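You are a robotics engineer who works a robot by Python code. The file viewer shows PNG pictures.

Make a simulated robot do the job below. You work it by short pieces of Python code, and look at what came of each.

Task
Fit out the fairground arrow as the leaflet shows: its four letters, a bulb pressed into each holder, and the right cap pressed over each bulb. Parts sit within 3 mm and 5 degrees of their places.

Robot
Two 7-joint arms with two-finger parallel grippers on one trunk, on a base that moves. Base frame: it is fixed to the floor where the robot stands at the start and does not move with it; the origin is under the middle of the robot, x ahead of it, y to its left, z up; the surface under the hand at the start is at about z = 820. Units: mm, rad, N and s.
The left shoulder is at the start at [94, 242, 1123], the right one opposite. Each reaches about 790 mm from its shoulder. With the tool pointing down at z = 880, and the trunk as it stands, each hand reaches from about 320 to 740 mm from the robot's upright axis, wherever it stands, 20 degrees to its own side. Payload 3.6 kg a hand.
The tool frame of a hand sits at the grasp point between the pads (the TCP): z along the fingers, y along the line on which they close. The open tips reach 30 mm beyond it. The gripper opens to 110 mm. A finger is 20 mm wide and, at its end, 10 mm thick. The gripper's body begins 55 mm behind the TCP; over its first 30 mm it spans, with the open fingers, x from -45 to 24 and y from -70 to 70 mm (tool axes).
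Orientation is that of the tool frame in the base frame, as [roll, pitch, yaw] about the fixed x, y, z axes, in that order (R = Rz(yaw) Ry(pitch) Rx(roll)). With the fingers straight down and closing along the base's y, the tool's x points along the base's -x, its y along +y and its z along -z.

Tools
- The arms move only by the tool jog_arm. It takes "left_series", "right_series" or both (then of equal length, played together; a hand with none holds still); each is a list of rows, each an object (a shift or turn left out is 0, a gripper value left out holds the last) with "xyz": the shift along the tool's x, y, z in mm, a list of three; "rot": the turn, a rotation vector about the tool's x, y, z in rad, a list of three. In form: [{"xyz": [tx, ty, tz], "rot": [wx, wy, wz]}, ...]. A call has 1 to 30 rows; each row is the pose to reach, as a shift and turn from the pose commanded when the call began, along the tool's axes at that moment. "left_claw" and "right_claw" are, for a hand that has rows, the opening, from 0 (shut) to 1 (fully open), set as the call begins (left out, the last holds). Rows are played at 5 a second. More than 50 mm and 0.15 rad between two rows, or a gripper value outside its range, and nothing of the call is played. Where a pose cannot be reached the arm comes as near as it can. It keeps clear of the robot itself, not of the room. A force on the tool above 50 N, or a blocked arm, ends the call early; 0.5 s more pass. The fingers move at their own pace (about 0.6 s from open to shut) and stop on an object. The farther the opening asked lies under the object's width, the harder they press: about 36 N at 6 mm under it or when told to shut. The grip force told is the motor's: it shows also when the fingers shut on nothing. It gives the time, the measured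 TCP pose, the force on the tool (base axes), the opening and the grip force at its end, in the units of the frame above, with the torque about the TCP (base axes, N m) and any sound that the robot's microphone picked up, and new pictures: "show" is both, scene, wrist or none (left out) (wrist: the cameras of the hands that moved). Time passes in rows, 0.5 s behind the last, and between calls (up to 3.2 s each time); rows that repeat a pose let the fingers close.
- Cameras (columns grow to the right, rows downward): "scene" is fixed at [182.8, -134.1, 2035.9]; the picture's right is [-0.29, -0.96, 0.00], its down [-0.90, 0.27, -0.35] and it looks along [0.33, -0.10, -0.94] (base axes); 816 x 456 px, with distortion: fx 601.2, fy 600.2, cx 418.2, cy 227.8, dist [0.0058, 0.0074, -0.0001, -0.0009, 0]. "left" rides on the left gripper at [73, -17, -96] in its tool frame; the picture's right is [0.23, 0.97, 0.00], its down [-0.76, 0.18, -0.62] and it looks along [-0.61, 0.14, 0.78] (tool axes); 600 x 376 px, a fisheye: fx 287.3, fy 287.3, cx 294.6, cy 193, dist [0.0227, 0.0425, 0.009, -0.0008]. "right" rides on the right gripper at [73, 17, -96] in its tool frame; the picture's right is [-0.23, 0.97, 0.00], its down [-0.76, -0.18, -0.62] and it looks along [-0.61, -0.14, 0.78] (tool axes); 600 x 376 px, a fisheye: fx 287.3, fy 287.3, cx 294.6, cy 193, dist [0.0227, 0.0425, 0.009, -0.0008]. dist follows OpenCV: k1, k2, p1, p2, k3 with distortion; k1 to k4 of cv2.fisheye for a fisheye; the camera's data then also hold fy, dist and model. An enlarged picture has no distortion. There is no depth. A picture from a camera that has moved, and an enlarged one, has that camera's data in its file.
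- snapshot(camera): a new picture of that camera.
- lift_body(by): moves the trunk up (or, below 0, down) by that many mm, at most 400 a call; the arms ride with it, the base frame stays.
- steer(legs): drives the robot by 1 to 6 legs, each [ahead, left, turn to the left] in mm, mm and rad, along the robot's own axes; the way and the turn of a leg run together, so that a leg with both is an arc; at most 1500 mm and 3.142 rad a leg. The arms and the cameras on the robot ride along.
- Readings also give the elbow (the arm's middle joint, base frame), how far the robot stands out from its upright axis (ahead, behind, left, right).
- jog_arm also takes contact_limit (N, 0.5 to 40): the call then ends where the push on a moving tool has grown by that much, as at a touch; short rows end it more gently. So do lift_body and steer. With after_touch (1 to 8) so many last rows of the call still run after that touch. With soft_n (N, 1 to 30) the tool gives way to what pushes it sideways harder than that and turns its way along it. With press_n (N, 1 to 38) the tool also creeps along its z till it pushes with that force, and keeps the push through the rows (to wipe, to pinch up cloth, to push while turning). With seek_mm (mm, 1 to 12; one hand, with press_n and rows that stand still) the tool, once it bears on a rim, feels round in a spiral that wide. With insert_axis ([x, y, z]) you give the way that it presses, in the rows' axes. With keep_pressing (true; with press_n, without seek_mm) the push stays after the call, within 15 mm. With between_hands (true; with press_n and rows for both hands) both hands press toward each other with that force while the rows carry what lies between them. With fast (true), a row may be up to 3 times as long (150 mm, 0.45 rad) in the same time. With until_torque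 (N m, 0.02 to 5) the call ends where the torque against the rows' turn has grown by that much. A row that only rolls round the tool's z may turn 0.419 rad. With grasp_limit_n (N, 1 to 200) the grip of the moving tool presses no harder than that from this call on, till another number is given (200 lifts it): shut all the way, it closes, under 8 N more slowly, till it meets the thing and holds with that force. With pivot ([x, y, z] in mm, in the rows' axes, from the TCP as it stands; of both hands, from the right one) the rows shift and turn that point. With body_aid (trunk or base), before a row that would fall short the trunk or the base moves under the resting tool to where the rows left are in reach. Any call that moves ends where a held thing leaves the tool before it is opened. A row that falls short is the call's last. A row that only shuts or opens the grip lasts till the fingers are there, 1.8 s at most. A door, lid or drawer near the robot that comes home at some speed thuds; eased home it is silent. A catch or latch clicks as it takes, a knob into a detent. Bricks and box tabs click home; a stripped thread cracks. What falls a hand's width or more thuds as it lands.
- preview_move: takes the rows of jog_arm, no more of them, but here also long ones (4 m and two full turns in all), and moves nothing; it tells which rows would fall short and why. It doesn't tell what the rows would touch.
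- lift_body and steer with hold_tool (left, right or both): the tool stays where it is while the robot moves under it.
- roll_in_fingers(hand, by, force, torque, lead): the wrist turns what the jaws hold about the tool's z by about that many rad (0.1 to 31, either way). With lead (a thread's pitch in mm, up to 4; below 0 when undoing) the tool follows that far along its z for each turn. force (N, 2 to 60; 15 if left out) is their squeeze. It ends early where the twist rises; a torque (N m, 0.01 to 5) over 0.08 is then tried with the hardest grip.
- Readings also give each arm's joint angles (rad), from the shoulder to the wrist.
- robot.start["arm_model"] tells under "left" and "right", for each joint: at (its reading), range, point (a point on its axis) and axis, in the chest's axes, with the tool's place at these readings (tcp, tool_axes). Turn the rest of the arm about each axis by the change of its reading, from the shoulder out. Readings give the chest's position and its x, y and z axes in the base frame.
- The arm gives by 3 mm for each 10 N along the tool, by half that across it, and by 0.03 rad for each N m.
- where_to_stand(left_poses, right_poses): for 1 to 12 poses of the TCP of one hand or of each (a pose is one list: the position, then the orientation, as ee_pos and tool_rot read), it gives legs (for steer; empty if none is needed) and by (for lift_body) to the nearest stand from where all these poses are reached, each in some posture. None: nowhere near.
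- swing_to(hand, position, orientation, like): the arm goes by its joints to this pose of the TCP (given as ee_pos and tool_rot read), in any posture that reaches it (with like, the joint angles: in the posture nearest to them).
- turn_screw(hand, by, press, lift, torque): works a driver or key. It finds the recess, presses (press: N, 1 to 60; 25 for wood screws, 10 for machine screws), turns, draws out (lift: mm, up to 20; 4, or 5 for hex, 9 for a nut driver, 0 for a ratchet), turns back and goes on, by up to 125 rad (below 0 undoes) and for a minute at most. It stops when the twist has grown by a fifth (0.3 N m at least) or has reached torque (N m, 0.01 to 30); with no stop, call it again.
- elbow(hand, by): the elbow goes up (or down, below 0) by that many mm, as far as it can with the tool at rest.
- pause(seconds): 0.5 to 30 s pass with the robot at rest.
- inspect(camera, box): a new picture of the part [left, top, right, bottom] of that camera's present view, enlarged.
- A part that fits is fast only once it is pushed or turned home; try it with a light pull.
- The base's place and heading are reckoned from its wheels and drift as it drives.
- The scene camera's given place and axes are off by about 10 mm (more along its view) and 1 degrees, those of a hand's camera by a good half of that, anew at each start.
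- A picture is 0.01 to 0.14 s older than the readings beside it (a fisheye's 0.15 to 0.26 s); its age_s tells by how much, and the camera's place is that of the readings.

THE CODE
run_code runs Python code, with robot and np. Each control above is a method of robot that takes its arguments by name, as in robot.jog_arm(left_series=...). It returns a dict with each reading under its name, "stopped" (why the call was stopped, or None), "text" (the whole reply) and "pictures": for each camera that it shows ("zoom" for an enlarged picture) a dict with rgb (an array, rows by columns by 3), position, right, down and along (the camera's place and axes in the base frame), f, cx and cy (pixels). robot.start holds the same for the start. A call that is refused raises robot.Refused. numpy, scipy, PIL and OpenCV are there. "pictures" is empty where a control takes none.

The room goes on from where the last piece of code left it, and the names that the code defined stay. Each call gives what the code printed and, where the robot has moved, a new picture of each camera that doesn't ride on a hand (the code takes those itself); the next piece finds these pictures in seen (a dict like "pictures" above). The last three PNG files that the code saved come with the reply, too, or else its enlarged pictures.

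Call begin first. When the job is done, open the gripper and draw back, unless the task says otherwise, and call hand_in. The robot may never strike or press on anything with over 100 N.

Request:
begin()

```text
The code runs in /workdir/runs/start0.
clock: 0.0
left_ee_pos: [448.3, 261.1, 1138.9]
left_tool_rot: [3.141, 0.001, -3.14]
left_wrist_force: [0.8, 0.2, 0.4]
left_wrist_torque: [-0.02, -0.03, 0.01]
left_grip_width: 110.1
left_grip_force: 0.1
left_joint angles: [2.505, 0.904, -1.829, 1.84, 2.861, -2.204, 1.709]
left_elbow: [258.9, 470.2, 1259.7]
right_ee_pos: [460.6, -201.8, 1111.9]
right_tool_rot: [3.142, -0.002, -3.141]
right_wrist_force: [0.4, -0.2, 0.7]
right_wrist_torque: [-0.01, 0.02, 0.02]
right_grip_width: 109.9
right_grip_force: 0.1
right_joint angles: [2.299, 0.78, -1.656, 1.848, -1.89, 2.162, -2.806]
right_elbow: [305.1, -440.4, 1240.3]
trunk travel left (down, up): [-240.0, 523.0]
robot x, y, heading: [0.4, -0.1, 0.001]
stands out: [515.0, 270.0, 541.0, 506.0]
chest position: [75.0, 0.3, 1127.4]
chest axes: [[0.9783, 0.0, -0.2072], [0.0, 1.0, 0.0], [0.2072, 0.0, 0.9783]]
at 0 s; pictures: scene
```

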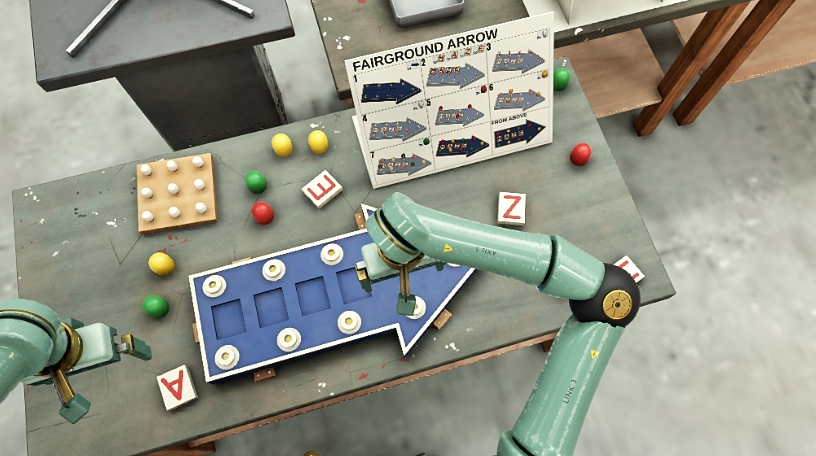

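```python
from PIL import Image
import cv2, json
print(robot.start.keys())
print(robot.start['arm_model'])
r=robot.inspect(camera='scene',box=[340,5,570,195])
z=r['pictures']['zoom']; print(z['rgb'].shape, {k:v for k,v in z.items() if k!='rgb'})
Image.fromarray(z['rgb']).save('leaf.png')
for c in ['left','right']:
    r=robot.snapshot(camera=c); p=r['pictures'][c]; Image.fromarray(p['rgb']).save(c+'.png'); print({k:v for k,v in p.items() if k!='rgb'})
```

```text
dict_keys(['stopped', 'text', 'clock', 'left_ee_pos', 'left_tool_rot', 'left_wrist_force', 'left_wrist_torque', 'left_grip_width', 'left_grip_force', 'left_joint angles', 'left_elbow', 'right_ee_pos', 'right_tool_rot', 'right_wrist_force', 'right_wrist_torque', 'right_grip_width', 'right_grip_force', 'right_joint angles', 'right_elbow', 'trunk travel left (down, up)', 'robot x, y, heading', 'stands out', 'chest position', 'chest axes', 'pictures', 'arm_model'])
{'left': {'at': [2.50455, 0.90391, -1.82823, 1.83888, 2.8599, -2.20418, 1.70798], 'range': [[-1.15192, 2.96706], [-0.40143, 2.56563], [-2.56563, 2.56563], [0.03491, 2.51327], [-2.86234, 2.86234], [-2.86234, 2.86234], [-3.00197, 3.00197]], 'point': [[19.3, 173.7, 0.2], [19.3, 241.7, 0.2], [53.7, 315.2, 46.7], [153.1, 469.4, 168.8], [217.9, 414.5, 215.0], [322.8, 260.8, 276.1], [334.2, 260.8, 222.3]], 'axis': [[0.0, -1.0, 0.0], [-0.8042, 0.0, 0.5943], [-0.3676, -0.7857, -0.4975], [0.6588, 0.1575, -0.7356], [-0.5355, 0.7849, -0.3116], [-0.943, 0.1174, 0.3113], [-0.2075, 0.0, 0.9782]], 'slides': [False, False, False, False, False, False, False], 'tcp': [362.2, 260.8, 90.2], 'tool_axes': [[-0.9782, -0.0012, -0.2075], [-0.0012, 1.0, -0.0003], [0.2075, 0.0, -0.9782]]}, 'right': {'at': [2.2993, 0.78016, -1.65544, 1.8483, -1.88984, 2.16264, -2.80614], 'range': [[-1.15192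, 2.96706], [-0.40143, 2.56563], [-2.56563, 2.56563], [0.03491, 2.51327], [-2.86234, 2.86234], [-2.86234, 2.86234], [-3.00197, 3.00197]], 'point': [[19.3, -173.7, 0.2], [19.3, -241.7, 0.2], [68.9, -307.6, 44.5], [201.6, -440.6, 159.7], [259.0, -374.1, 200.0], [339.7, -203.0, 250.7], [351.0, -203.0, 196.9]], 'axis': [[0.0, -1.0, 0.0], [0.6662, 0.0, -0.7458], [0.5301, -0.7035, 0.4735], [-0.6194, 0.0601, 0.7828], [0.4118, 0.8738, 0.2587], [-0.1755, 0.8175, -0.5485], [0.2069, -0.0002, -0.9784]], 'slides': [False, False, False, False, False, False, False], 'tcp': [379.0, -203.0, 64.8], 'tool_axes': [[-0.9784, -0.0001, -0.2069], [0.0, 1.0, -0.0003], [0.2069, -0.0002, -0.9784]]}}
(453, 816, 3) {'position': array([ 182.8, -134.1, 2035.9]), 'right': array([-0.2904, -0.9569,  0.    ]), 'down': array([-0.8964,  0.272 , -0.3499]), 'along': array([ 0.3348, -0.1016, -0.9368]), 'f': 1431.0, 'cx': 320.2, 'cy': 530.6, 'age_s': 0.095}
{'position': array([ 375.7,  243.7, 1236.1]), 'right': array([-2.293e-01,  9.734e-01,  6.000e-04]), 'down': array([0.7613, 0.179 , 0.6233]), 'along': array([ 0.6065,  0.1434, -0.7821]), 'f': 287.3, 'cx': 294.6, 'cy': 193.0, 'fy': 287.3, 'dist': array([ 0.0227,  0.0425,  0.009 , -0.0008]), 'model': 'fisheye', 'age_s': 0.222}
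{'position': array([ 388. , -184.6, 1205.8]), 'right': array([ 0.2258,  0.9742, -0.0011]), 'down': array([ 0.7631, -0.1763,  0.6218]), 'along': array([ 0.6055, -0.1413, -0.7832]), 'f': 287.3, 'cx': 294.6, 'cy': 193.0, 'fy': 287.3, 'dist': array([ 0.0227,  0.0425,  0.009 , -0.0008]), 'model': 'fisheye', 'age_s': 0.185}
at 0 s; pictures: leaf.png, left.png, right.png
```

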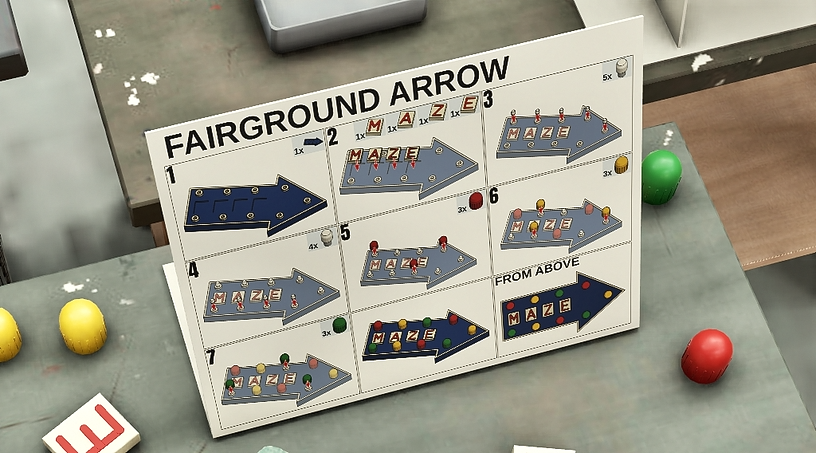

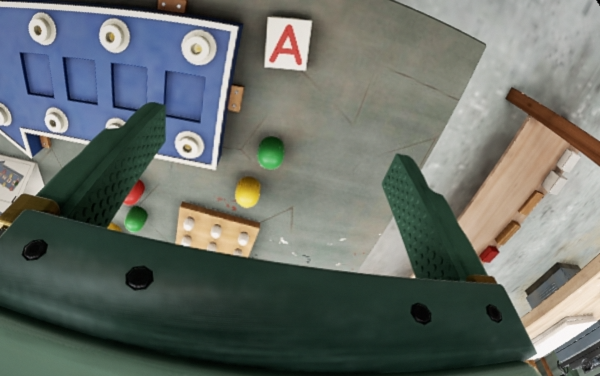

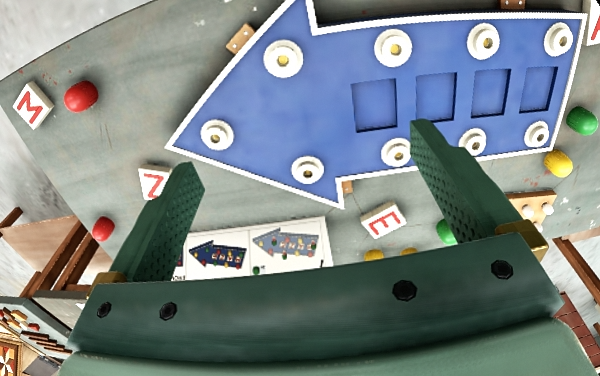

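```python
def zoom(cam,box,name=None):
    r=robot.inspect(camera=cam,box=list(box)); z=r['pictures']['zoom']
    if name: Image.fromarray(z['rgb']).save(name)
    return z
zoom('scene',[420,30,560,110],'a.png')
zoom('scene',[420,85,560,165],'b.png')
zoom('scene',[355,105,495,185],'c.png')
```

```text
at 0 s; pictures: a.png, b.png, c.png
```

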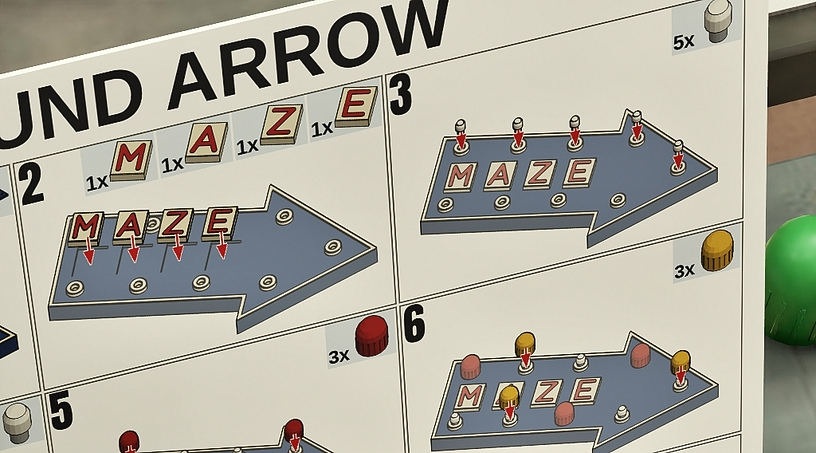

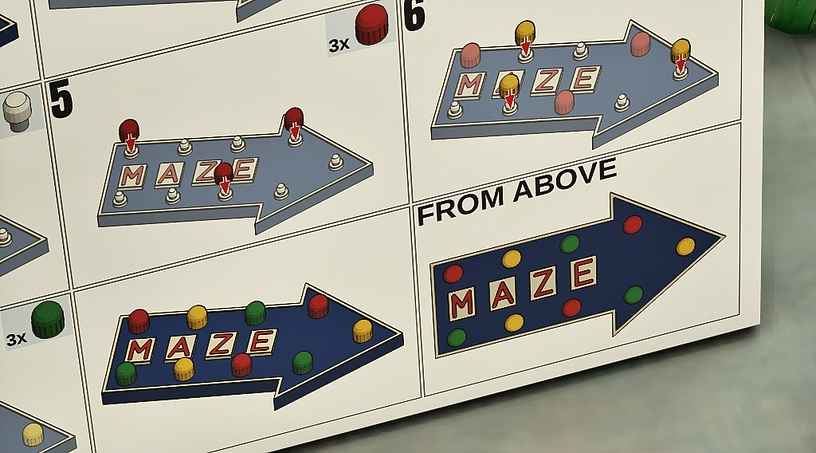

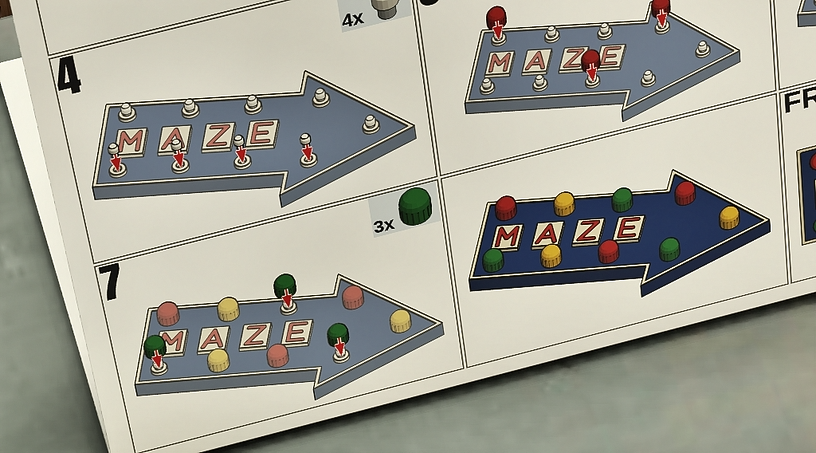

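```python
zoom('scene',[120,120,350,250],'a.png')
zoom('scene',[130,230,400,420],'b.png')
zoom('scene',[440,130,690,310],'c.png')
```

```text
at 0 s; pictures: a.png, b.png, c.png
```

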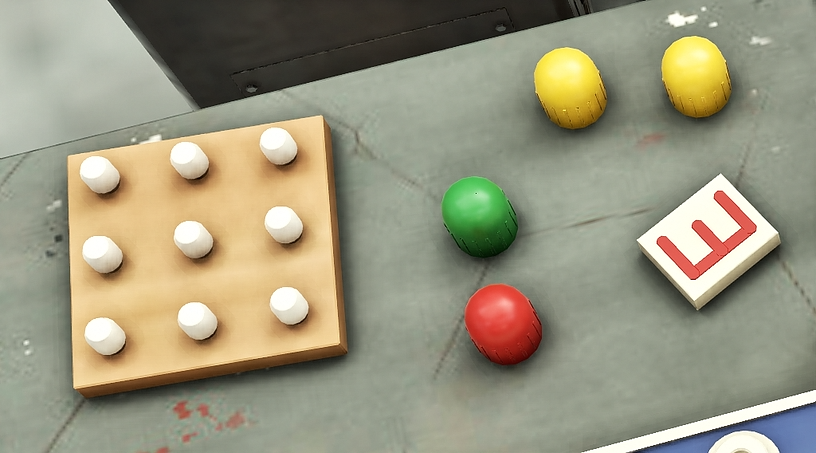

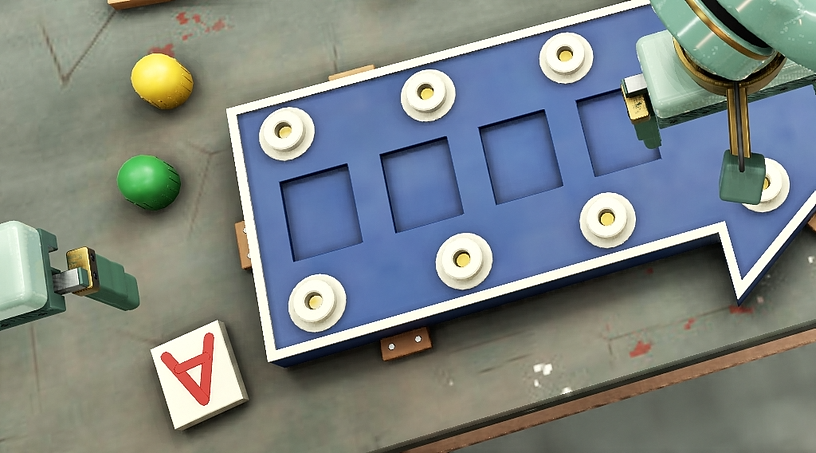

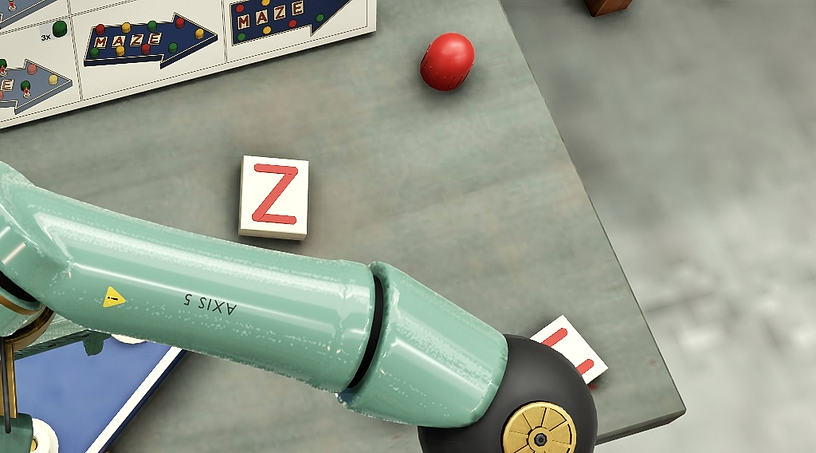

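```python
from scipy.spatial.transform import Rotation as Rot
np.set_printoptions(precision=2,suppress=True,linewidth=160)
def rays(p,uv):
    uv=np.atleast_2d(np.array(uv,float))
    K=np.array([[p['f'],0,p['cx']],[0,p.get('fy',p['f']),p['cy']],[0,0,1.]])
    if p.get('model')=='fisheye':
        n=cv2.fisheye.undistortPoints(uv.reshape(-1,1,2),K,np.array(p['dist'],float)).reshape(-1,2)
    elif 'dist' in p:
        n=cv2.undistortPoints(uv.reshape(-1,1,2),K,np.array(p['dist'],float)).reshape(-1,2)
    else:
        n=(uv-[p['cx'],p['cy']])/p['f']
    d=n[:,:1]*p['right']+n[:,1:]*p['down']+p['along']
    return d/np.linalg.norm(d,axis=1,keepdims=True)
def onz(p,uv,z):
    d=rays(p,uv); t=(z-p['position'][2])/d[:,2]
    o=p['position']+d*t[:,None]
    return o[0] if np.ndim(uv)==1 else o
def proj(p,X):
    X1=np.atleast_2d(np.array(X,float))-p['position']
    c=np.stack([X1@p['right'],X1@p['down'],X1@p['along']],1)
    K=np.array([[p['f'],0,p['cx']],[0,p.get('fy',p['f']),p['cy']],[0,0,1.]])
    if p.get('model')=='fisheye':
        uv=cv2.fisheye.projectPoints(c.reshape(-1,1,3),np.zeros(3),np.zeros(3),K,np.array(p['dist'],float))[0].reshape(-1,2)
    elif 'dist' in p:
        uv=cv2.projectPoints(c.reshape(-1,1,3),np.zeros(3),np.zeros(3),K,np.array(p['dist'],float))[0].reshape(-1,2)
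    else:
        uv=c[:,:2]/c[:,2:]*p['f']+[p['cx'],p['cy']]
    return uv[0] if np.ndim(X)==1 else uv
S0=robot.start['pictures']['scene']
print({k:v for k,v in S0.items() if k!='rgb'})
for n,uv,z in [('A',(176,386),835),('E',(321,187),835),('Z',(512,207),835),('M',(628,270),835),('g1',(155,306),840),('y1',(161,263),840),('g2',(256,182),840),('r1',(262,212),840),('y2',(282,144),840),('y3',(318,141),840),('r2',(580,154),840),('g3',(561,78),840),
  ('b00',(148,170),860),('b22',(201,206),860),('hT1',(213,285),855),('hT2',(273,269),855),('hT3',(332,253),855),('hB1',(226,356),855),('hB2',(288,339),855),('hB3',(349,322),855),('leafL',(374,188),820),('leafR',(552,142),820),('leafTL',(346,60),1000),('leafTR',(553,13),1000),('tblc',(675,293),820),('tblc2',(14,191),820),('tblfront',(200,440),820)]:
    print(n,onz(S0,uv,z))
print(robot.start['text'])
```

```text
{'position': array([ 182.8, -134.1, 2035.9]), 'right': array([-0.29, -0.96,  0.  ]), 'down': array([-0.9 ,  0.27, -0.35]), 'along': array([ 0.33, -0.1 , -0.94]), 'f': 601.2, 'cx': 418.2, 'cy': 227.8, 'fy': 600.2, 'dist': array([ 0.01,  0.01, -0.  , -0.  ,  0.  ]), 'model': 'radial', 'age_s': 0.095}
A [434.61 279.47 835.  ]
E [764.98 -88.69 835.  ]
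Z [ 599.1  -472.24  835.  ]
M [ 395.68 -654.29  835.  ]
g1 [602.88 293.9  840.  ]
y1 [690.31 269.02 840.  ]
g2 [815.32  43.96 840.  ]
r1 [741.99  45.85 840.  ]
y2 [890.58 -30.41 840.  ]
y3 [ 874.66 -109.23  840.  ]
r2 [ 673.63 -659.43  840.  ]
g3 [ 871.81 -692.63  840.  ]
b00 [900.24 257.97 860.  ]
b22 [783.42 163.15 860.  ]
hT1 [606.94 170.61 855.  ]
hT2 [604.84  47.71 855.  ]
hT3 [603.28 -75.84 855.  ]
hB1 [458.66 171.48 855.  ]
hB2 [455.96  49.52 855.  ]
hB3 [453.79 -73.2  855.  ]
leafL [ 735.88 -199.72  820.  ]
leafR [ 728.9  -618.78  820.  ]
leafTL [ 948.25 -211.68 1000.  ]
leafTR [ 936.01 -661.63 1000.  ]
tblc [ 324.31 -733.72  820.  ]
tblc2 [957.81 558.37 820.  ]
tblfront [324.69 256.43 820.  ]
clock: 0.0
left_ee_pos: [448.3, 261.1, 1138.9]
left_tool_rot: [3.141, 0.001, -3.14]
left_wrist_force: [0.8, 0.2, 0.4]
left_wrist_torque: [-0.02, -0.03, 0.01]
left_grip_width: 110.1
left_grip_force: 0.1
left_joint angles: [2.505, 0.904, -1.829, 1.84, 2.861, -2.204, 1.709]
left_elbow: [258.9, 470.2, 1259.7]
right_ee_pos: [460.6, -201.8, 1111.9]
right_tool_rot: [3.142, -0.002, -3.141]
right_wrist_force: [0.4, -0.2, 0.7]
right_wrist_torque: [-0.01, 0.02, 0.02]
right_grip_width: 109.9
right_grip_force: 0.1
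right_joint angles: [2.299, 0.78, -1.656, 1.848, -1.89, 2.162, -2.806]
right_elbow: [305.1, -440.4, 1240.3]
trunk travel left (down, up): [-240.0, 523.0]
robot x, y, heading: [0.4, -0.1, 0.001]
stands out: [515.0, 270.0, 541.0, 506.0]
chest position: [75.0, 0.3, 1127.4]
chest axes: [[0.9783, 0.0, -0.2072], [0.0, 1.0, 0.0], [0.2072, 0.0, 0.9783]]
at 0 s; pictures: none, as the robot has not moved
```

```python
D=np.diag([-1.,1,-1])
def Rt(psi,tilt=0.0):
    # psi about world z; tilt>0 : fingers lean forward (along rotated +x)
    return Rot.from_euler('z',psi).as_matrix()@Rot.from_euler('y',-tilt).as_matrix()@D
def rpy(R): return Rot.from_matrix(R).as_euler('xyz').tolist()
def P6(p,psi=0,tilt=0): return [float(v) for v in p]+rpy(Rt(psi,tilt))
def wts(**k):
    r=robot.where_to_stand(**k); return r['text']
tests={'bulbfar':('left',[900,258,860]),'bulbnear':('left',[783,163,860]),'y2':('left',[890,-30,840]),'y3':('right',[875,-109,840]),'g3':('right',[872,-692,840]),'r2':('right',[673,-659,840]),'M':('right',[395,-654,840]),'E':('right',[765,-88,840]),'g2':('left',[815,44,840])}
for n,(h,p) in tests.items():
    print(n,wts(**{h+'_poses':[P6(p)]}))
print(wts(left_poses=[P6([900,258,860]),P6([900,258,950]),P6([455,170,870]),P6([455,-200,870]),P6([530,-330,870])]))
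```

```text
bulbfar legs: [[75.0, 225.0, 0.0], [0.0, 0.0, -1.047]]
by: -100.0
bulbnear legs: [[75.0, 0.0, 0.0], [0.0, 0.0, -0.524]]
by: -100.0
y2 legs: [[75.0, 0.0, 0.0], [0.0, 0.0, -1.047]]
by: -200.0
y3 legs: [[75.0, -75.0, 0.0], [0.0, 0.0, 1.047]]
by: -200.0
g3 legs: [[300.0, -975.0, 0.0], [0.0, 0.0, 1.047]]
by: 0.0
r2 legs: [[75.0, -300.0, 0.0]]
by: -100.0
M legs: [[75.0, 0.0, 0.0]]
by: 0.0
E legs: [[75.0, 0.0, 0.0], [0.0, 0.0, 0.524]]
by: -100.0
g2 legs: [[75.0, 0.0, 0.0], [0.0, 0.0, -1.047]]
by: -100.0
legs: None
by: None
at 0 s; pictures: scene
```

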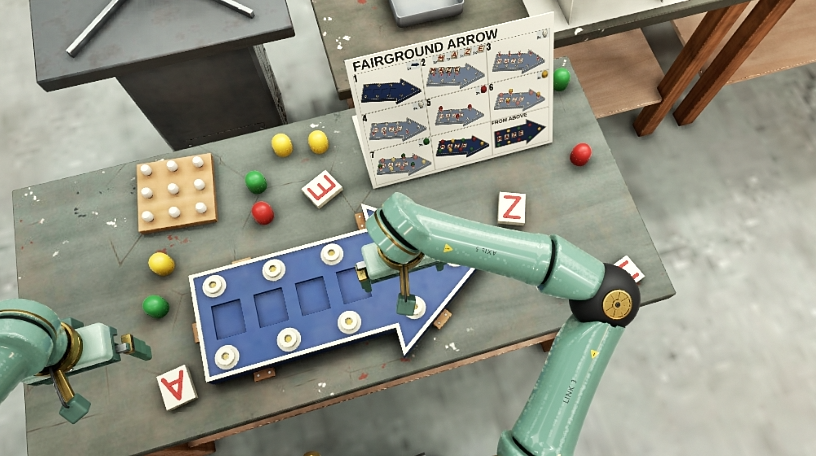

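```python
ST={'last':robot.start}
def upd(r):
    if 'left_ee_pos' in r: ST['last']=r
    return r
def pose(h,r=None):
    r=r or ST['last']
    return np.array(r[h+'_ee_pos'],float), Rot.from_euler('xyz',r[h+'_tool_rot']).as_matrix()
def mkrows(p0,R0,way,step=40,rstep=0.12):
    rows=[]; pa,Ra=p0,R0
    for (pb,Rb) in way:
        pb=np.array(pb,float)
        rv=Rot.from_matrix(Ra.T@Rb).as_rotvec()
        n=max(1,int(np.ceil(max(np.linalg.norm(pb-pa)/step,np.linalg.norm(rv)/rstep))))
        for i in range(1,n+1):
            t=i/n; p=pa+(pb-pa)*t; R=Ra@Rot.from_rotvec(rv*t).as_matrix()
            rows.append((p,R))
        pa,Ra=pb,Rb
    return rows
def rel(p0,R0,rows):
    return [{'xyz':(R0.T@(p-p0)).tolist(),'rot':Rot.from_matrix(R0.T@R).as_rotvec().tolist()} for p,R in rows]
def brief(h,r=None):
    r=r or ST['last']; p,R=pose(h,r)
    z=R[:,2]; y=R[:,1]
    print(h,'p',p,'psi %.1f'%np.degrees(np.arctan2(-y[0],y[1])),'zax',np.round(z,3).tolist(),'F',r[h+'_wrist_force'],'w',r[h+'_grip_width'],'gf',r[h+'_grip_force'],'stop',r['stopped'])
def preview(h,way):
    p0,R0=pose(h)
    r=robot.preview_move(**{h+'_series':rel(p0,R0,mkrows(p0,R0,way,step=150,rstep=0.4))})
    return r['text']
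r=upd(robot.lift_body(by=-100)); print(r['text'])
```

```text
clock: 1.8
left_ee_pos: [466.5, 260.2, 1019.4]
left_tool_rot: [3.14, -0.053, -3.14]
left_wrist_force: [0.1, -0.1, -0.6]
left_wrist_torque: [-0.02, 0.0, 0.02]
left_grip_width: 110.1
left_grip_force: 0.0
left_joint angles: [2.855, 0.878, -2.152, 1.927, 2.857, -1.979, 1.531]
left_elbow: [274.2, 465.3, 1189.9]
right_ee_pos: [458.3, -203.4, 1013.5]
right_tool_rot: [-3.139, 0.003, 3.141]
right_wrist_force: [-0.8, 0.0, 0.4]
right_wrist_torque: [0.0, 0.0, 0.03]
right_grip_width: 109.9
right_grip_force: 0.0
right_joint angles: [2.449, 0.845, -1.616, 2.005, -1.843, 2.168, -2.702]
right_elbow: [328.0, -455.7, 1139.1]
trunk travel left (down, up): [-140.0, 623.0]
robot x, y, heading: [0.2, -0.1, 0.001]
stands out: [531.0, 270.0, 542.0, 519.0]
chest position: [116.3, -0.8, 1028.3]
chest axes: [[0.9461, 0.0, -0.3237], [0.0, 1.0, 0.0], [0.3237, 0.0, 0.9461]]
the left hand was carried 18.0 mm aside
at 2 s; pictures: scene
```

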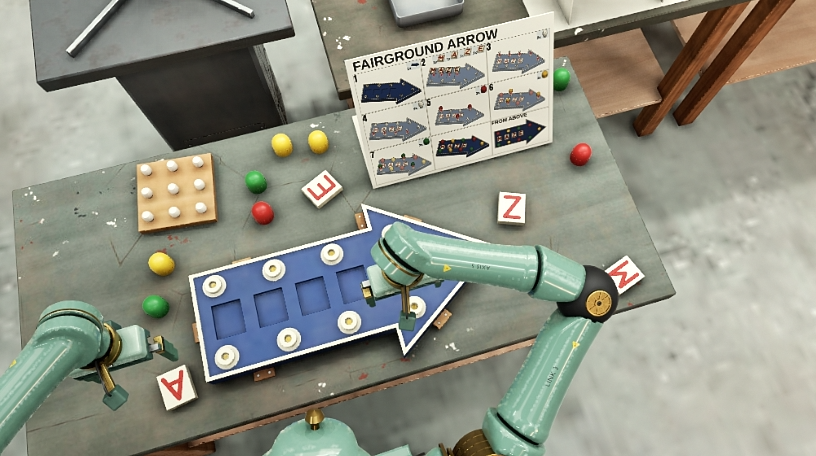

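```python
AM=robot.start['arm_model']
from scipy.optimize import least_squares
def chest(r=None):
    r=r or ST['last']; return np.array(r['chest position']),np.array(r['chest axes']).T
def rod(a,t):
    K=np.array([[0,-a[2],a[1]],[a[2],0,-a[0]],[-a[1],a[0],0]]); return np.eye(3)+np.sin(t)*K+(1-np.cos(t))*K@K
AX={h:[np.array(a)/np.linalg.norm(a) for a in AM[h]['axis']] for h in AM}
PT={h:np.array(AM[h]['point']) for h in AM}
def fk(h,q,ch=None,full=False):
    c,C=ch or chest(); m=AM[h]
    R=np.eye(3); t=np.zeros(3); pts=[]; axs=[]
    for i in range(7):
        pts.append(c+C@(R@PT[h][i]+t)); axs.append(C@R@AX[h][i])
        Ri=rod(AX[h][i],q[i]-m['at'][i]); ti=PT[h][i]-Ri@PT[h][i]
        t=R@ti+t; R=R@Ri
    p=c+C@(R@np.array(m['tcp'])+t); Rr=C@R@np.array(m['tool_axes']).T
    return (p,Rr,np.array(pts),np.array(axs)) if full else (p,Rr)
for h in ['left','right']:
    p,R,pts,_=fk(h,ST['last'][h+'_joint angles'],full=True); print(p,pose(h)[0],rpy(R)); print(pts)
def ik(h,p,R,q0,ch=None,it=60,marg=0.05):
    lo,hi=np.array(AM[h]['range']).T; lo=lo+marg; hi=hi-marg; q=np.clip(np.array(q0,float),lo,hi)
    for k in range(it):
        pp,RR,pts,axs=fk(h,q,ch,True)
        e=np.r_[(np.array(p)-pp)/300,Rot.from_matrix(R@RR.T).as_rotvec()]
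        if np.linalg.norm(e)<1e-3: break
        J=np.vstack([np.cross(axs,pp-pts).T/300,axs.T])
        act=np.ones(7)
        for _ in range(3):
            Ja=J*act; dq=Ja.T@np.linalg.solve(Ja@Ja.T+1e-3*np.eye(6),e)
            bad=((q<=lo+1e-6)&(dq<0))|((q>=hi-1e-6)&(dq>0))
            if not bad.any(): break
            act[bad]=0
        dq*=min(1,0.4/max(1e-9,np.abs(dq).max()))
        q=np.clip(q+dq,lo,hi)
    return q,np.linalg.norm(e)
rng=np.random.default_rng(0)
def iks(h,p,R,ch=None,n=30):
    lo,hi=np.array(AM[h]['range']).T; out=[]
    for i in range(n):
        q,e=ik(h,p,R,rng.uniform(lo,hi),ch)
        if e<2e-3: out.append(q)
    return out
for h,p in [('left',[530,100,880]),('right',[530,-150,880])]:
    for q in iks(h,p,Rt(0),n=30): 
        print(h,q,fk(h,q,full=True)[2][3], 'marg %.2f'%np.min(np.minimum(q-np.array(AM[h]['range'])[:,0],np.array(AM[h]['range'])[:,1]-q)))
```

```text
[ 466.23  259.84 1021.37] [ 466.5  260.2 1019.4] [3.140262977614152, -0.0524116633075582, -3.139272128849785]
[[ 134.62  172.9  1022.24]
 [ 134.62  240.9  1022.24]
 [ 169.14  312.88 1070.98]
 [ 273.56  465.39 1190.98]
 [ 350.94  410.13 1208.49]
 [ 476.22  259.61 1211.13]
 [ 473.33  259.68 1156.21]]
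[ 458.45 -204.31 1013.86] [ 458.3 -203.4 1013.5] [3.14124082371054, 0.0036891567719499196, 3.139180208303524]
[[ 134.62 -174.5  1022.24]
 [ 134.62 -242.5  1022.24]
 [ 187.59 -312.57 1054.65]
 [ 330.54 -456.63 1140.55]
 [ 386.89 -383.81 1169.93]
 [ 457.76 -204.42 1203.86]
 [ 457.89 -204.39 1148.89]]
left [ 1.99  0.51 -1.54  1.78 -2.13  2.   -2.52] [ 420.03  367.17 1049.91] marg 0.48
left [ 2.38  0.43 -2.03  1.78 -1.62  1.5  -2.39] [ 401.59  347.96 1146.49] marg 0.54
left [ 1.58  0.39 -1.01  1.79  2.59 -2.8   2.5 ] [422.28 337.44 944.17] marg 0.06
right [-0.91  2.52  1.3   1.85  2.34 -1.72  1.7 ] [ 391.84 -402.47 1102.74] marg 0.05
right [ 2.54  0.49 -2.26  1.85  2.44 -1.34  1.42] [ 374.65 -368.52 1179.52] marg 0.31
right [-0.91  2.52  1.3   1.85 -1.86  1.72 -2.5 ] [ 391.73 -402.49 1103.07] marg 0.05
right [ 2.68  0.36 -2.46  1.85 -1.2   1.15 -2.52] [ 362.95 -336.58 1215.22] marg 0.11
right [ 2.31  0.6  -1.95  1.85  2.35 -1.62  1.63] [ 388.27 -397.14 1122.11] marg 0.51
right [-0.91  2.52  1.3   1.85  2.34 -1.72  1.69] [ 391.73 -402.49 1103.09] marg 0.05
right [ 1.87  0.64 -1.38  1.85 -2.3   2.16 -2.69] [ 402.46 -405.26 1020.52] marg 0.32
right [ 1.72  0.6  -1.19  1.85  2.41 -2.4   2.12] [ 404.81 -396.81  984.64] marg 0.45
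right [ 2.55  0.48 -2.27  1.85 -1.44  1.33 -2.47] [ 374.2  -367.15 1181.28] marg 0.30
right [ 1.59  0.54 -1.01  1.85  2.55 -2.71  2.34] [ 405.63 -382.72  950.69] marg 0.16
right [ 2.05  0.65 -1.61  1.85  2.33 -1.94  1.83] [ 398.12 -407.76 1060.83] marg 0.53
right [ 1.91  0.64 -1.43  1.85  2.34 -2.11  1.93] [ 401.63 -406.45 1029.58] marg 0.52
right [-0.91  2.52  1.3   1.85 -1.86  1.72 -2.5 ] [ 391.78 -402.48 1102.92] marg 0.05
at 2 s; pictures: none, as the robot has not moved
```

```python
import time
t=time.time()
z=zoom('right',[150,0,450,188],'a.png'); print(z['rgb'].shape,{k:v for k,v in z.items() if k!='rgb'},time.time()-t)
z=zoom('left',[0,0,300,188],'b.png'); print(z['rgb'].shape,{k:v for k,v in z.items() if k!='rgb'})
z=zoom('right',[0,0,600,376],'c.png'); print(z['rgb'].shape,{k:v for k,v in z.items() if k!='rgb'})
p=robot.snapshot(camera='right')['pictures']['right'];print({k:v for k,v in p.items() if k!='rgb'})
```

```text
(600, 600, 3) {'position': array([ 385.9, -186.4, 1108. ]), 'right': array([0.23, 0.97, 0.  ]), 'down': array([ 0.76, -0.18,  0.62]), 'along': array([ 0.61, -0.14, -0.78]), 'f': 455.7, 'cx': 287.1, 'cy': 498.0, 'age_s': 0.211} 3.200138807296753
(600, 600, 3) {'position': array([ 398. ,  242.7, 1119.5]), 'right': array([-0.23,  0.97,  0.01]), 'down': array([0.79, 0.18, 0.58]), 'along': array([ 0.57,  0.14, -0.81]), 'f': 353.6, 'cx': 592.1, 'cy': 496.9, 'age_s': 0.215}
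(600, 600, 3) {'position': array([ 385.9, -186.4, 1108. ]), 'right': array([0.23, 0.97, 0.  ]), 'down': array([ 0.76, -0.18,  0.62]), 'along': array([ 0.61, -0.14, -0.78]), 'f': 157.1, 'cx': 262.9, 'cy': 336.7, 'age_s': 0.211}
{'position': array([ 385.9, -186.4, 1108. ]), 'right': array([0.23, 0.97, 0.  ]), 'down': array([ 0.76, -0.18,  0.62]), 'along': array([ 0.61, -0.14, -0.78]), 'f': 287.3, 'cx': 294.6, 'cy': 193.0, 'fy': 287.3, 'dist': array([ 0.02,  0.04,  0.01, -0.  ]), 'model': 'fisheye', 'age_s': 0.211}
at 2 s; pictures: a.png, b.png, c.png
```

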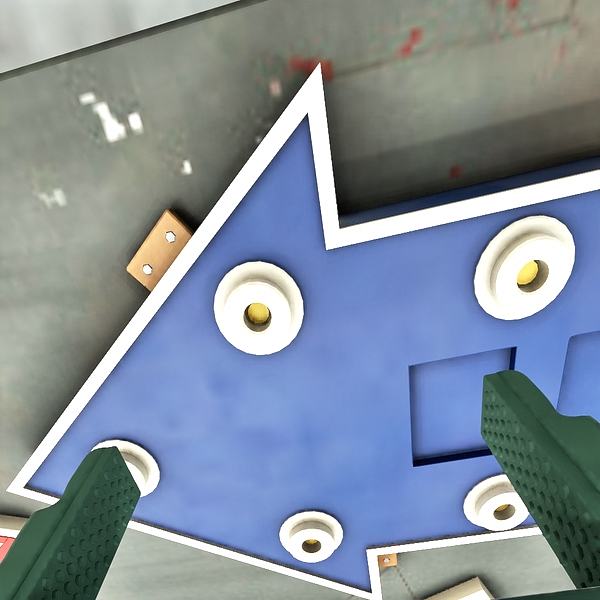

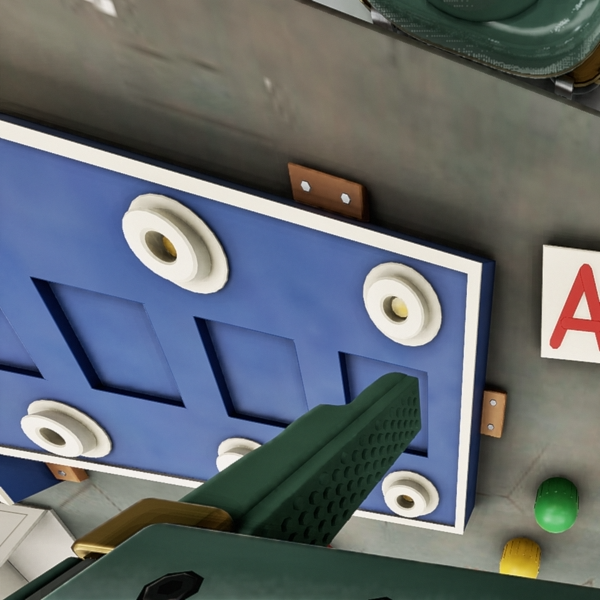

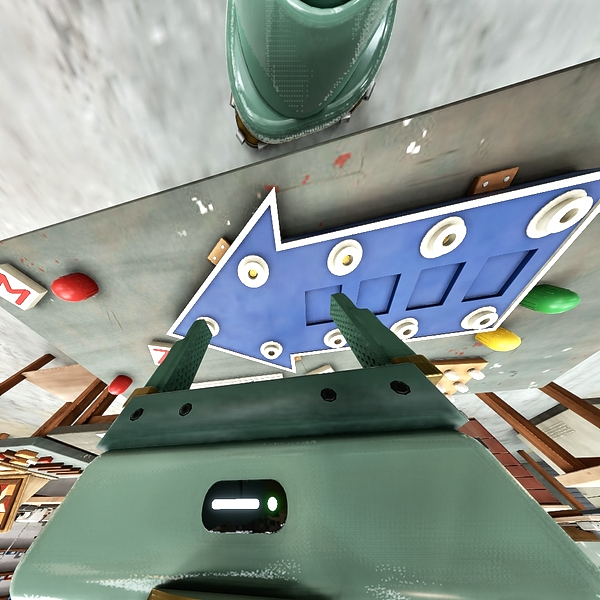

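```python
def go(h,way,claw=None,step=40,rstep=0.12,hold=0,quiet=False,check=True,**kw):
    if isinstance(way,tuple): way=[way]
    p0,R0=pose(h)
    rows=mkrows(p0,R0,way,step,rstep)
    rows+= [rows[-1]]*hold
    if check:
        t=robot.preview_move(**{h+'_series':rel(p0,R0,rows[::-1][::max(1,int(np.ceil(len(rows)/30)))][::-1])})['text']
        ST['pv']=t
        if 'short' in t and 'no row' not in t.lower() and 'none' not in t.lower()[:60]:
            print('PREVIEW:',t); raise RuntimeError('falls short')
    pb,Rb=p0,R0
    for i in range(0,len(rows),30):
        a={h+'_series':rel(pb,Rb,rows[i:i+30])}
        if claw is not None: a[h+'_claw']=claw
        r=upd(robot.jog_arm(**a,**kw))
        if r['stopped']: break
        pb,Rb=rows[min(i+29,len(rows)-1)]
    if not quiet or r['stopped']: brief(h)
    return r
print(preview('right',[([520,-200,1020],Rt(-1.0))]))
print(preview('right',[([520,-200,1020],Rt(1.0))]))
print(preview('left',[([520,200,1020],Rt(0.0))]))
```

```text
every row is in reach
right hand would fall short: row 2, 3 (row 2: joint 7 at its end (1 is at the shoulder); short by 23.0 mm and 0.367 rad; another posture of the arm reaches the last pose; with body_aid the robot looks for a place from which the rows are in reach)
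every row is in reach
at 2 s; pictures: scene
```

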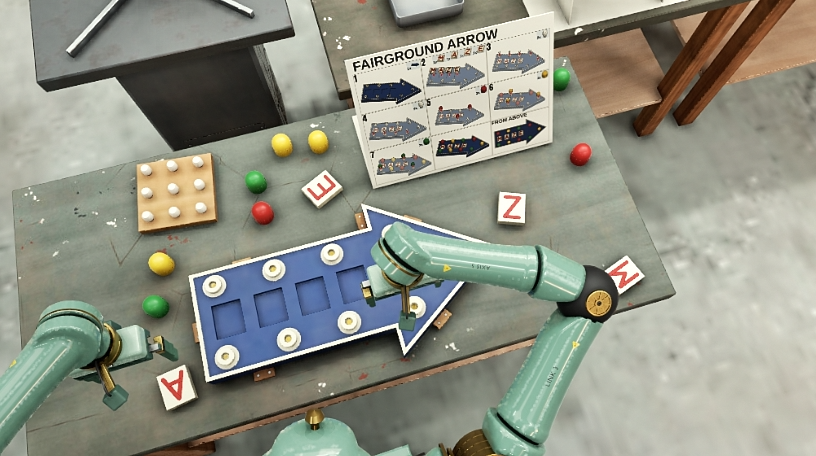

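```python
def go(h,way,claw=None,step=40,rstep=0.12,hold=0,quiet=False,check=True,**kw):
    if isinstance(way,tuple): way=[way]
    p0,R0=pose(h)
    rows=mkrows(p0,R0,way,step,rstep)
    if check:
        t=robot.preview_move(**{h+'_series':rel(p0,R0,rows[::-1][::max(1,int(np.ceil(len(rows)/30)))][::-1])})['text']
        if 'every row is in reach' not in t:
            raise RuntimeError('PREVIEW: '+t)
    rows+= [rows[-1]]*hold
    pb,Rb=p0,R0
    for i in range(0,len(rows),30):
        a={h+'_series':rel(pb,Rb,rows[i:i+30])}
        if claw is not None: a[h+'_claw']=claw
        r=upd(robot.jog_arm(**a,**kw))
        if r['stopped']: break
        pb,Rb=rows[min(i+29,len(rows)-1)]
    if not quiet or r['stopped']: brief(h)
    return r
def view(h,boxes=([150,0,450,200],),settle=0.5):
    r=upd(robot.pause(seconds=settle))
    v={'h':h,'pose':pose(h,r),'base':r['robot x, y, heading'],'q':r[h+'_joint angles']}
    v['fish']=robot.snapshot(camera=h)['pictures'][h]
    v['z']=[zoom(h,b) for b in boxes]
    return v
def sheet(imgs,name,cols=3,scale=1.0):
    imgs=[cv2.resize(i,None,fx=scale,fy=scale,interpolation=cv2.INTER_AREA) if scale!=1 else i for i in imgs]
    H=max(i.shape[0] for i in imgs); W=max(i.shape[1] for i in imgs); rows=-(-len(imgs)//cols)
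    o=np.zeros((H*rows,W*min(cols,len(imgs)),3),np.uint8)
    for k,i in enumerate(imgs): o[k//cols*H:k//cols*H+i.shape[0],k%cols*W:k%cols*W+i.shape[1]]=i
    Image.fromarray(o).save(name)
d=np.radians
go('left',([480,380,1040],Rt(0)))
VR=[]
for p,psi,tl in [([560,-200,1020],0,0),([600,-100,1030],0,15),([560,-120,980],-45,0),([530,-220,1020],-90,0),([500,-180,1020],-135,10),([470,-180,1000],-179,0)]:
    go('right',(p,Rt(d(psi),d(tl))))
    VR.append(view('right'))
sheet([v['z'][0]['rgb'] for v in VR],'a.png',3,0.7)
```

```text
left p [ 482.7  381.7 1040.3] psi 0.1 zax [-0.004, -0.005, -1.0] F [0.3, 0.4, -0.1] w 110.1 gf 0.0 stop None
right p [ 559.3 -203.  1020.8] psi -0.1 zax [-0.001, -0.001, -1.0] F [-0.7, 0.2, 0.8] w 109.9 gf 0.0 stop None
right p [ 598.5  -99.  1031.2] psi -0.1 zax [0.252, 0.004, -0.968] F [-0.5, 0.4, -0.1] w 109.9 gf 0.0 stop None
right p [ 563.5 -117.3  978.7] psi -44.9 zax [0.002, -0.006, -1.0] F [-1.0, 0.0, -0.4] w 109.9 gf 0.1 stop None
right p [ 528.8 -221.2 1018.9] psi -90.2 zax [0.003, 0.006, -1.0] F [0.0, -1.0, -0.8] w 109.9 gf 0.0 stop None
right p [ 499.1 -180.7 1018.5] psi -135.0 zax [-0.126, -0.127, -0.984] F [0.4, 0.1, 0.6] w 109.9 gf 0.0 stop None
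right p [ 469.4 -179.1  999.7] psi -178.9 zax [0.003, -0.004, -1.0] F [0.4, -0.7, 0.2] w 109.9 gf 0.0 stop None
at 16 s; pictures: scene, a.png
```

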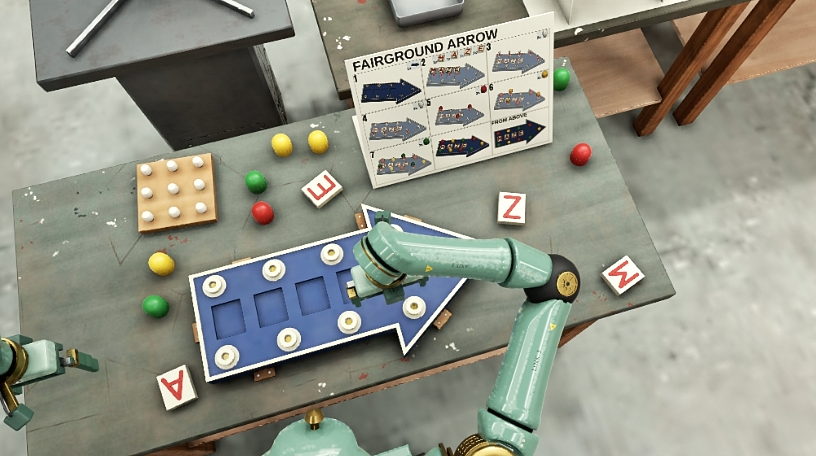

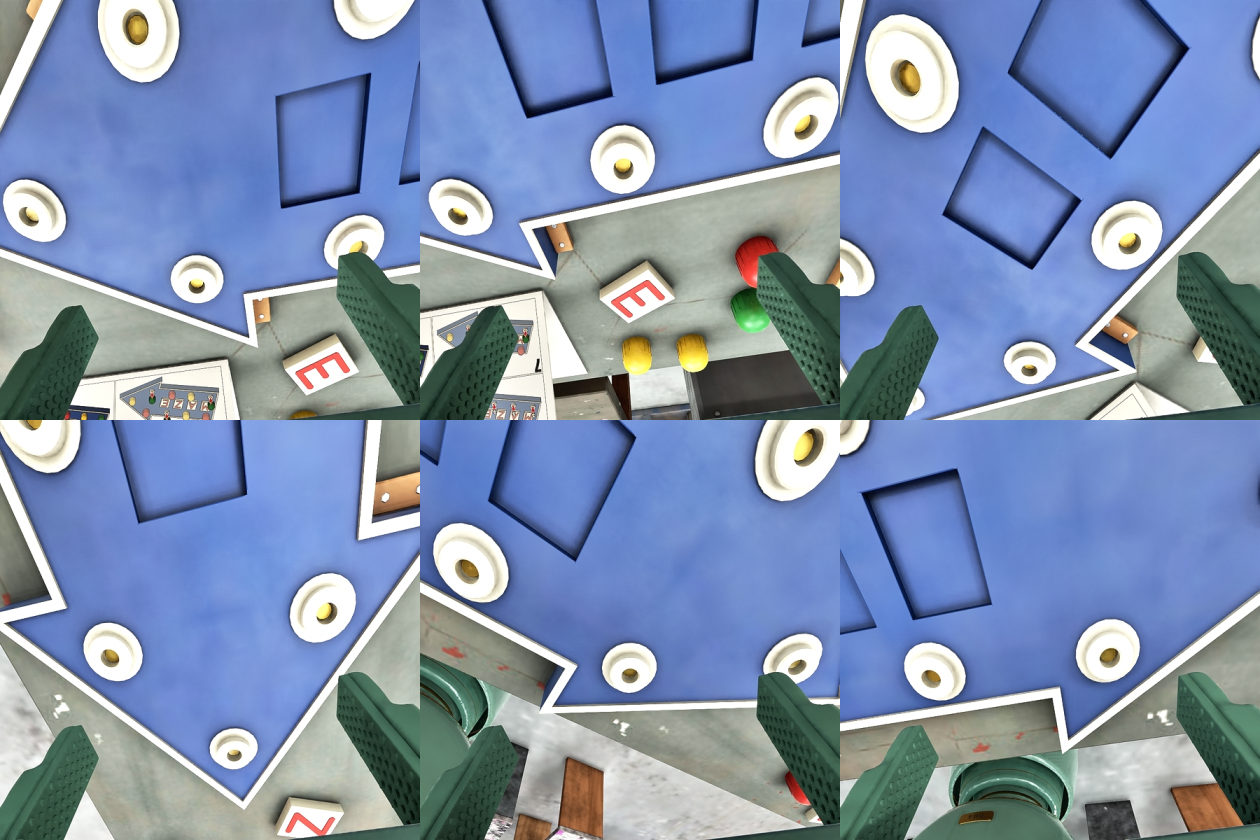

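```python
def tri(obs):
    A=np.zeros((3,3)); b=np.zeros(3)
    for p,uv in obs:
        dd=rays(p,uv)[0]; M=np.eye(3)-np.outer(dd,dd); A+=M; b+=M@p['position']
    X=np.linalg.solve(A,b)
    return X,[float(np.round(np.linalg.norm(np.cross(X-p['position'],rays(p,uv)[0])),1)) for p,uv in obs]
def sh(k,u,v): return (VR[k]['z'][0],((u-420*(k%3))/0.7,(v-420*(k//3))/0.7))
print('far notch',tri([sh(0,244,295),sh(1,520,222),sh(2,1077,343),sh(3,358,540)]))
print('near notch',tri([sh(3,67,608),sh(4,577,665),sh(5,1060,688)]))
print('pocket corner',tri([sh(0,281,208),sh(1,527,118),sh(2,1032,269),sh(3,247,494)]))
def ortho(p,z,xr,yr,s=1.0):
    # picture: up = +x, left = +y
    xs=np.arange(xr[1],xr[0],-1/s); ys=np.arange(yr[1],yr[0],-1/s)
    X,Y=np.meshgrid(xs,ys,indexing='ij'); P=np.stack([X.ravel(),Y.ravel(),np.full(X.size,float(z))],1)
    uv=proj(p,P).astype(np.float32); uv[((P-p['position'])@p['along'])<=1]=-10
    return cv2.remap(p['rgb'],uv[:,0].reshape(X.shape),uv[:,1].reshape(X.shape),cv2.INTER_CUBIC)
sheet([ortho(v['fish'],850,(330,760),(-450,260),0.8) for v in VR],'a.png',2)
```

```text
far notch (array([ 641.88, -184.64,  857.45]), [2.8, 4.3, 1.2, 4.8])
near notch (array([ 432.52, -184.72,  858.37]), [3.9, 1.4, 4.8])
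pocket corner (array([ 573.06, -145.22,  857.11]), [2.8, 3.7, 1.7, 4.6])
at 16 s; pictures: a.png
```

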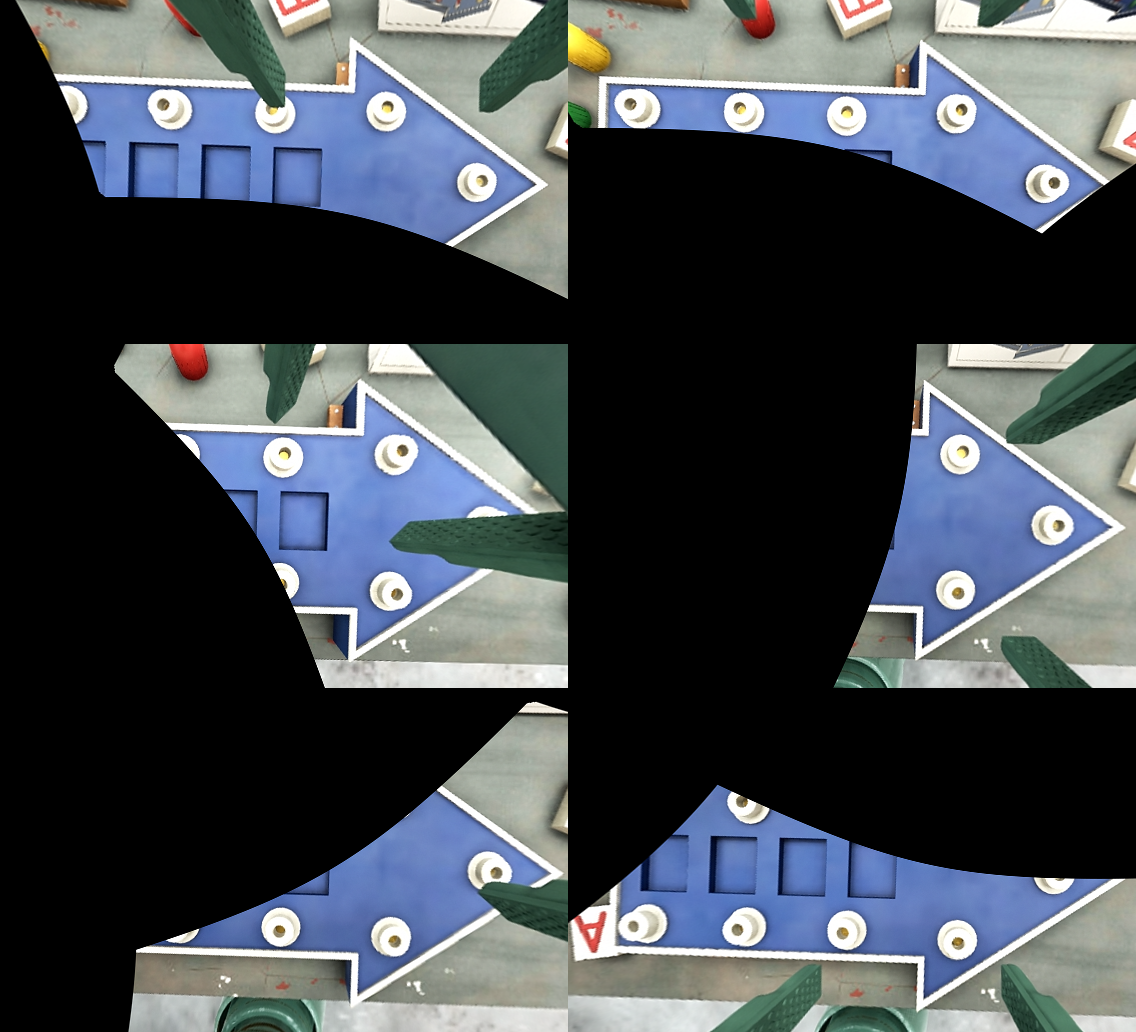

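```python
BX=([150,0,450,100],)
for p,psi,tl in [([520,-60,1040],-150,-15),([500,-40,1000],-100,-10),([480,-80,1040],-30,-10),([500,-260,990],-10,0)]:
    go('right',(p,Rt(d(psi),d(tl))))
    VR.append(view('right',BX))
go('right',([480,-480,1040],Rt(d(-20))))
VRr=[view('right',BX)]
VL=[]
for p,psi,tl in [([520,120,1020],0,0),([580,40,1030],20,12),([560,60,990],60,0),([520,60,1030],-45,-10),([520,0,1010],-90,0),([520,60,1030],-135,10),([520,80,1010],-175,0),([520,140,1040],-100,-12),([540,-40,1020],-30,0)]:
    try: go('left',(p,Rt(d(psi),d(tl))))
    except RuntimeError as e: print(p,psi,e); continue
    VL.append(view('left',BX))
sheet([v['z'][0]['rgb'] for v in VR[6:]+VRr],'a.png',3,0.6)
sheet([v['z'][0]['rgb'] for v in VL],'b.png',3,0.6)
```

```text
right p [ 519.8  -59.7 1039.6] psi -150.0 zax [0.224, 0.13, -0.966] F [0.1, 0.3, 0.1] w 109.9 gf 0.1 stop None
right p [ 500.4  -40.3 1001.7] psi -99.6 zax [0.029, 0.175, -0.984] F [1.1, 0.7, -0.6] w 109.9 gf 0.1 stop None
right p [ 480.5  -79.3 1039.9] psi -30.3 zax [-0.152, 0.088, -0.984] F [-0.7, 0.5, 0.1] w 109.9 gf 0.1 stop None
right p [ 500.1 -261.8  993.1] psi -9.9 zax [-0.002, -0.001, -1.0] F [0.5, 1.1, 0.6] w 109.9 gf 0.1 stop None
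Traceback (most recent call last):
  File "code12", line 6, in <module>
    go('right',([480,-480,1040],Rt(d(-20))))
    ~~^^^^^^^^^^^^^^^^^^^^^^^^^^^^^^^^^^^^^^
  File "code10", line 9, in go
    raise RuntimeError('PREVIEW: '+t)
RuntimeError: PREVIEW: right hand would fall short: row 4, 5, 6 (row 4: joint 1, 7 at its end (1 is at the shoulder); short by 34.0 mm and 0.017 rad; another posture of the arm reaches the last pose; with body_aid the robot looks for a place from which the rows are in reach)
at 26 s; pictures: scene, 074_zoom.png, 079_zoom.png, 084_zoom.png
```

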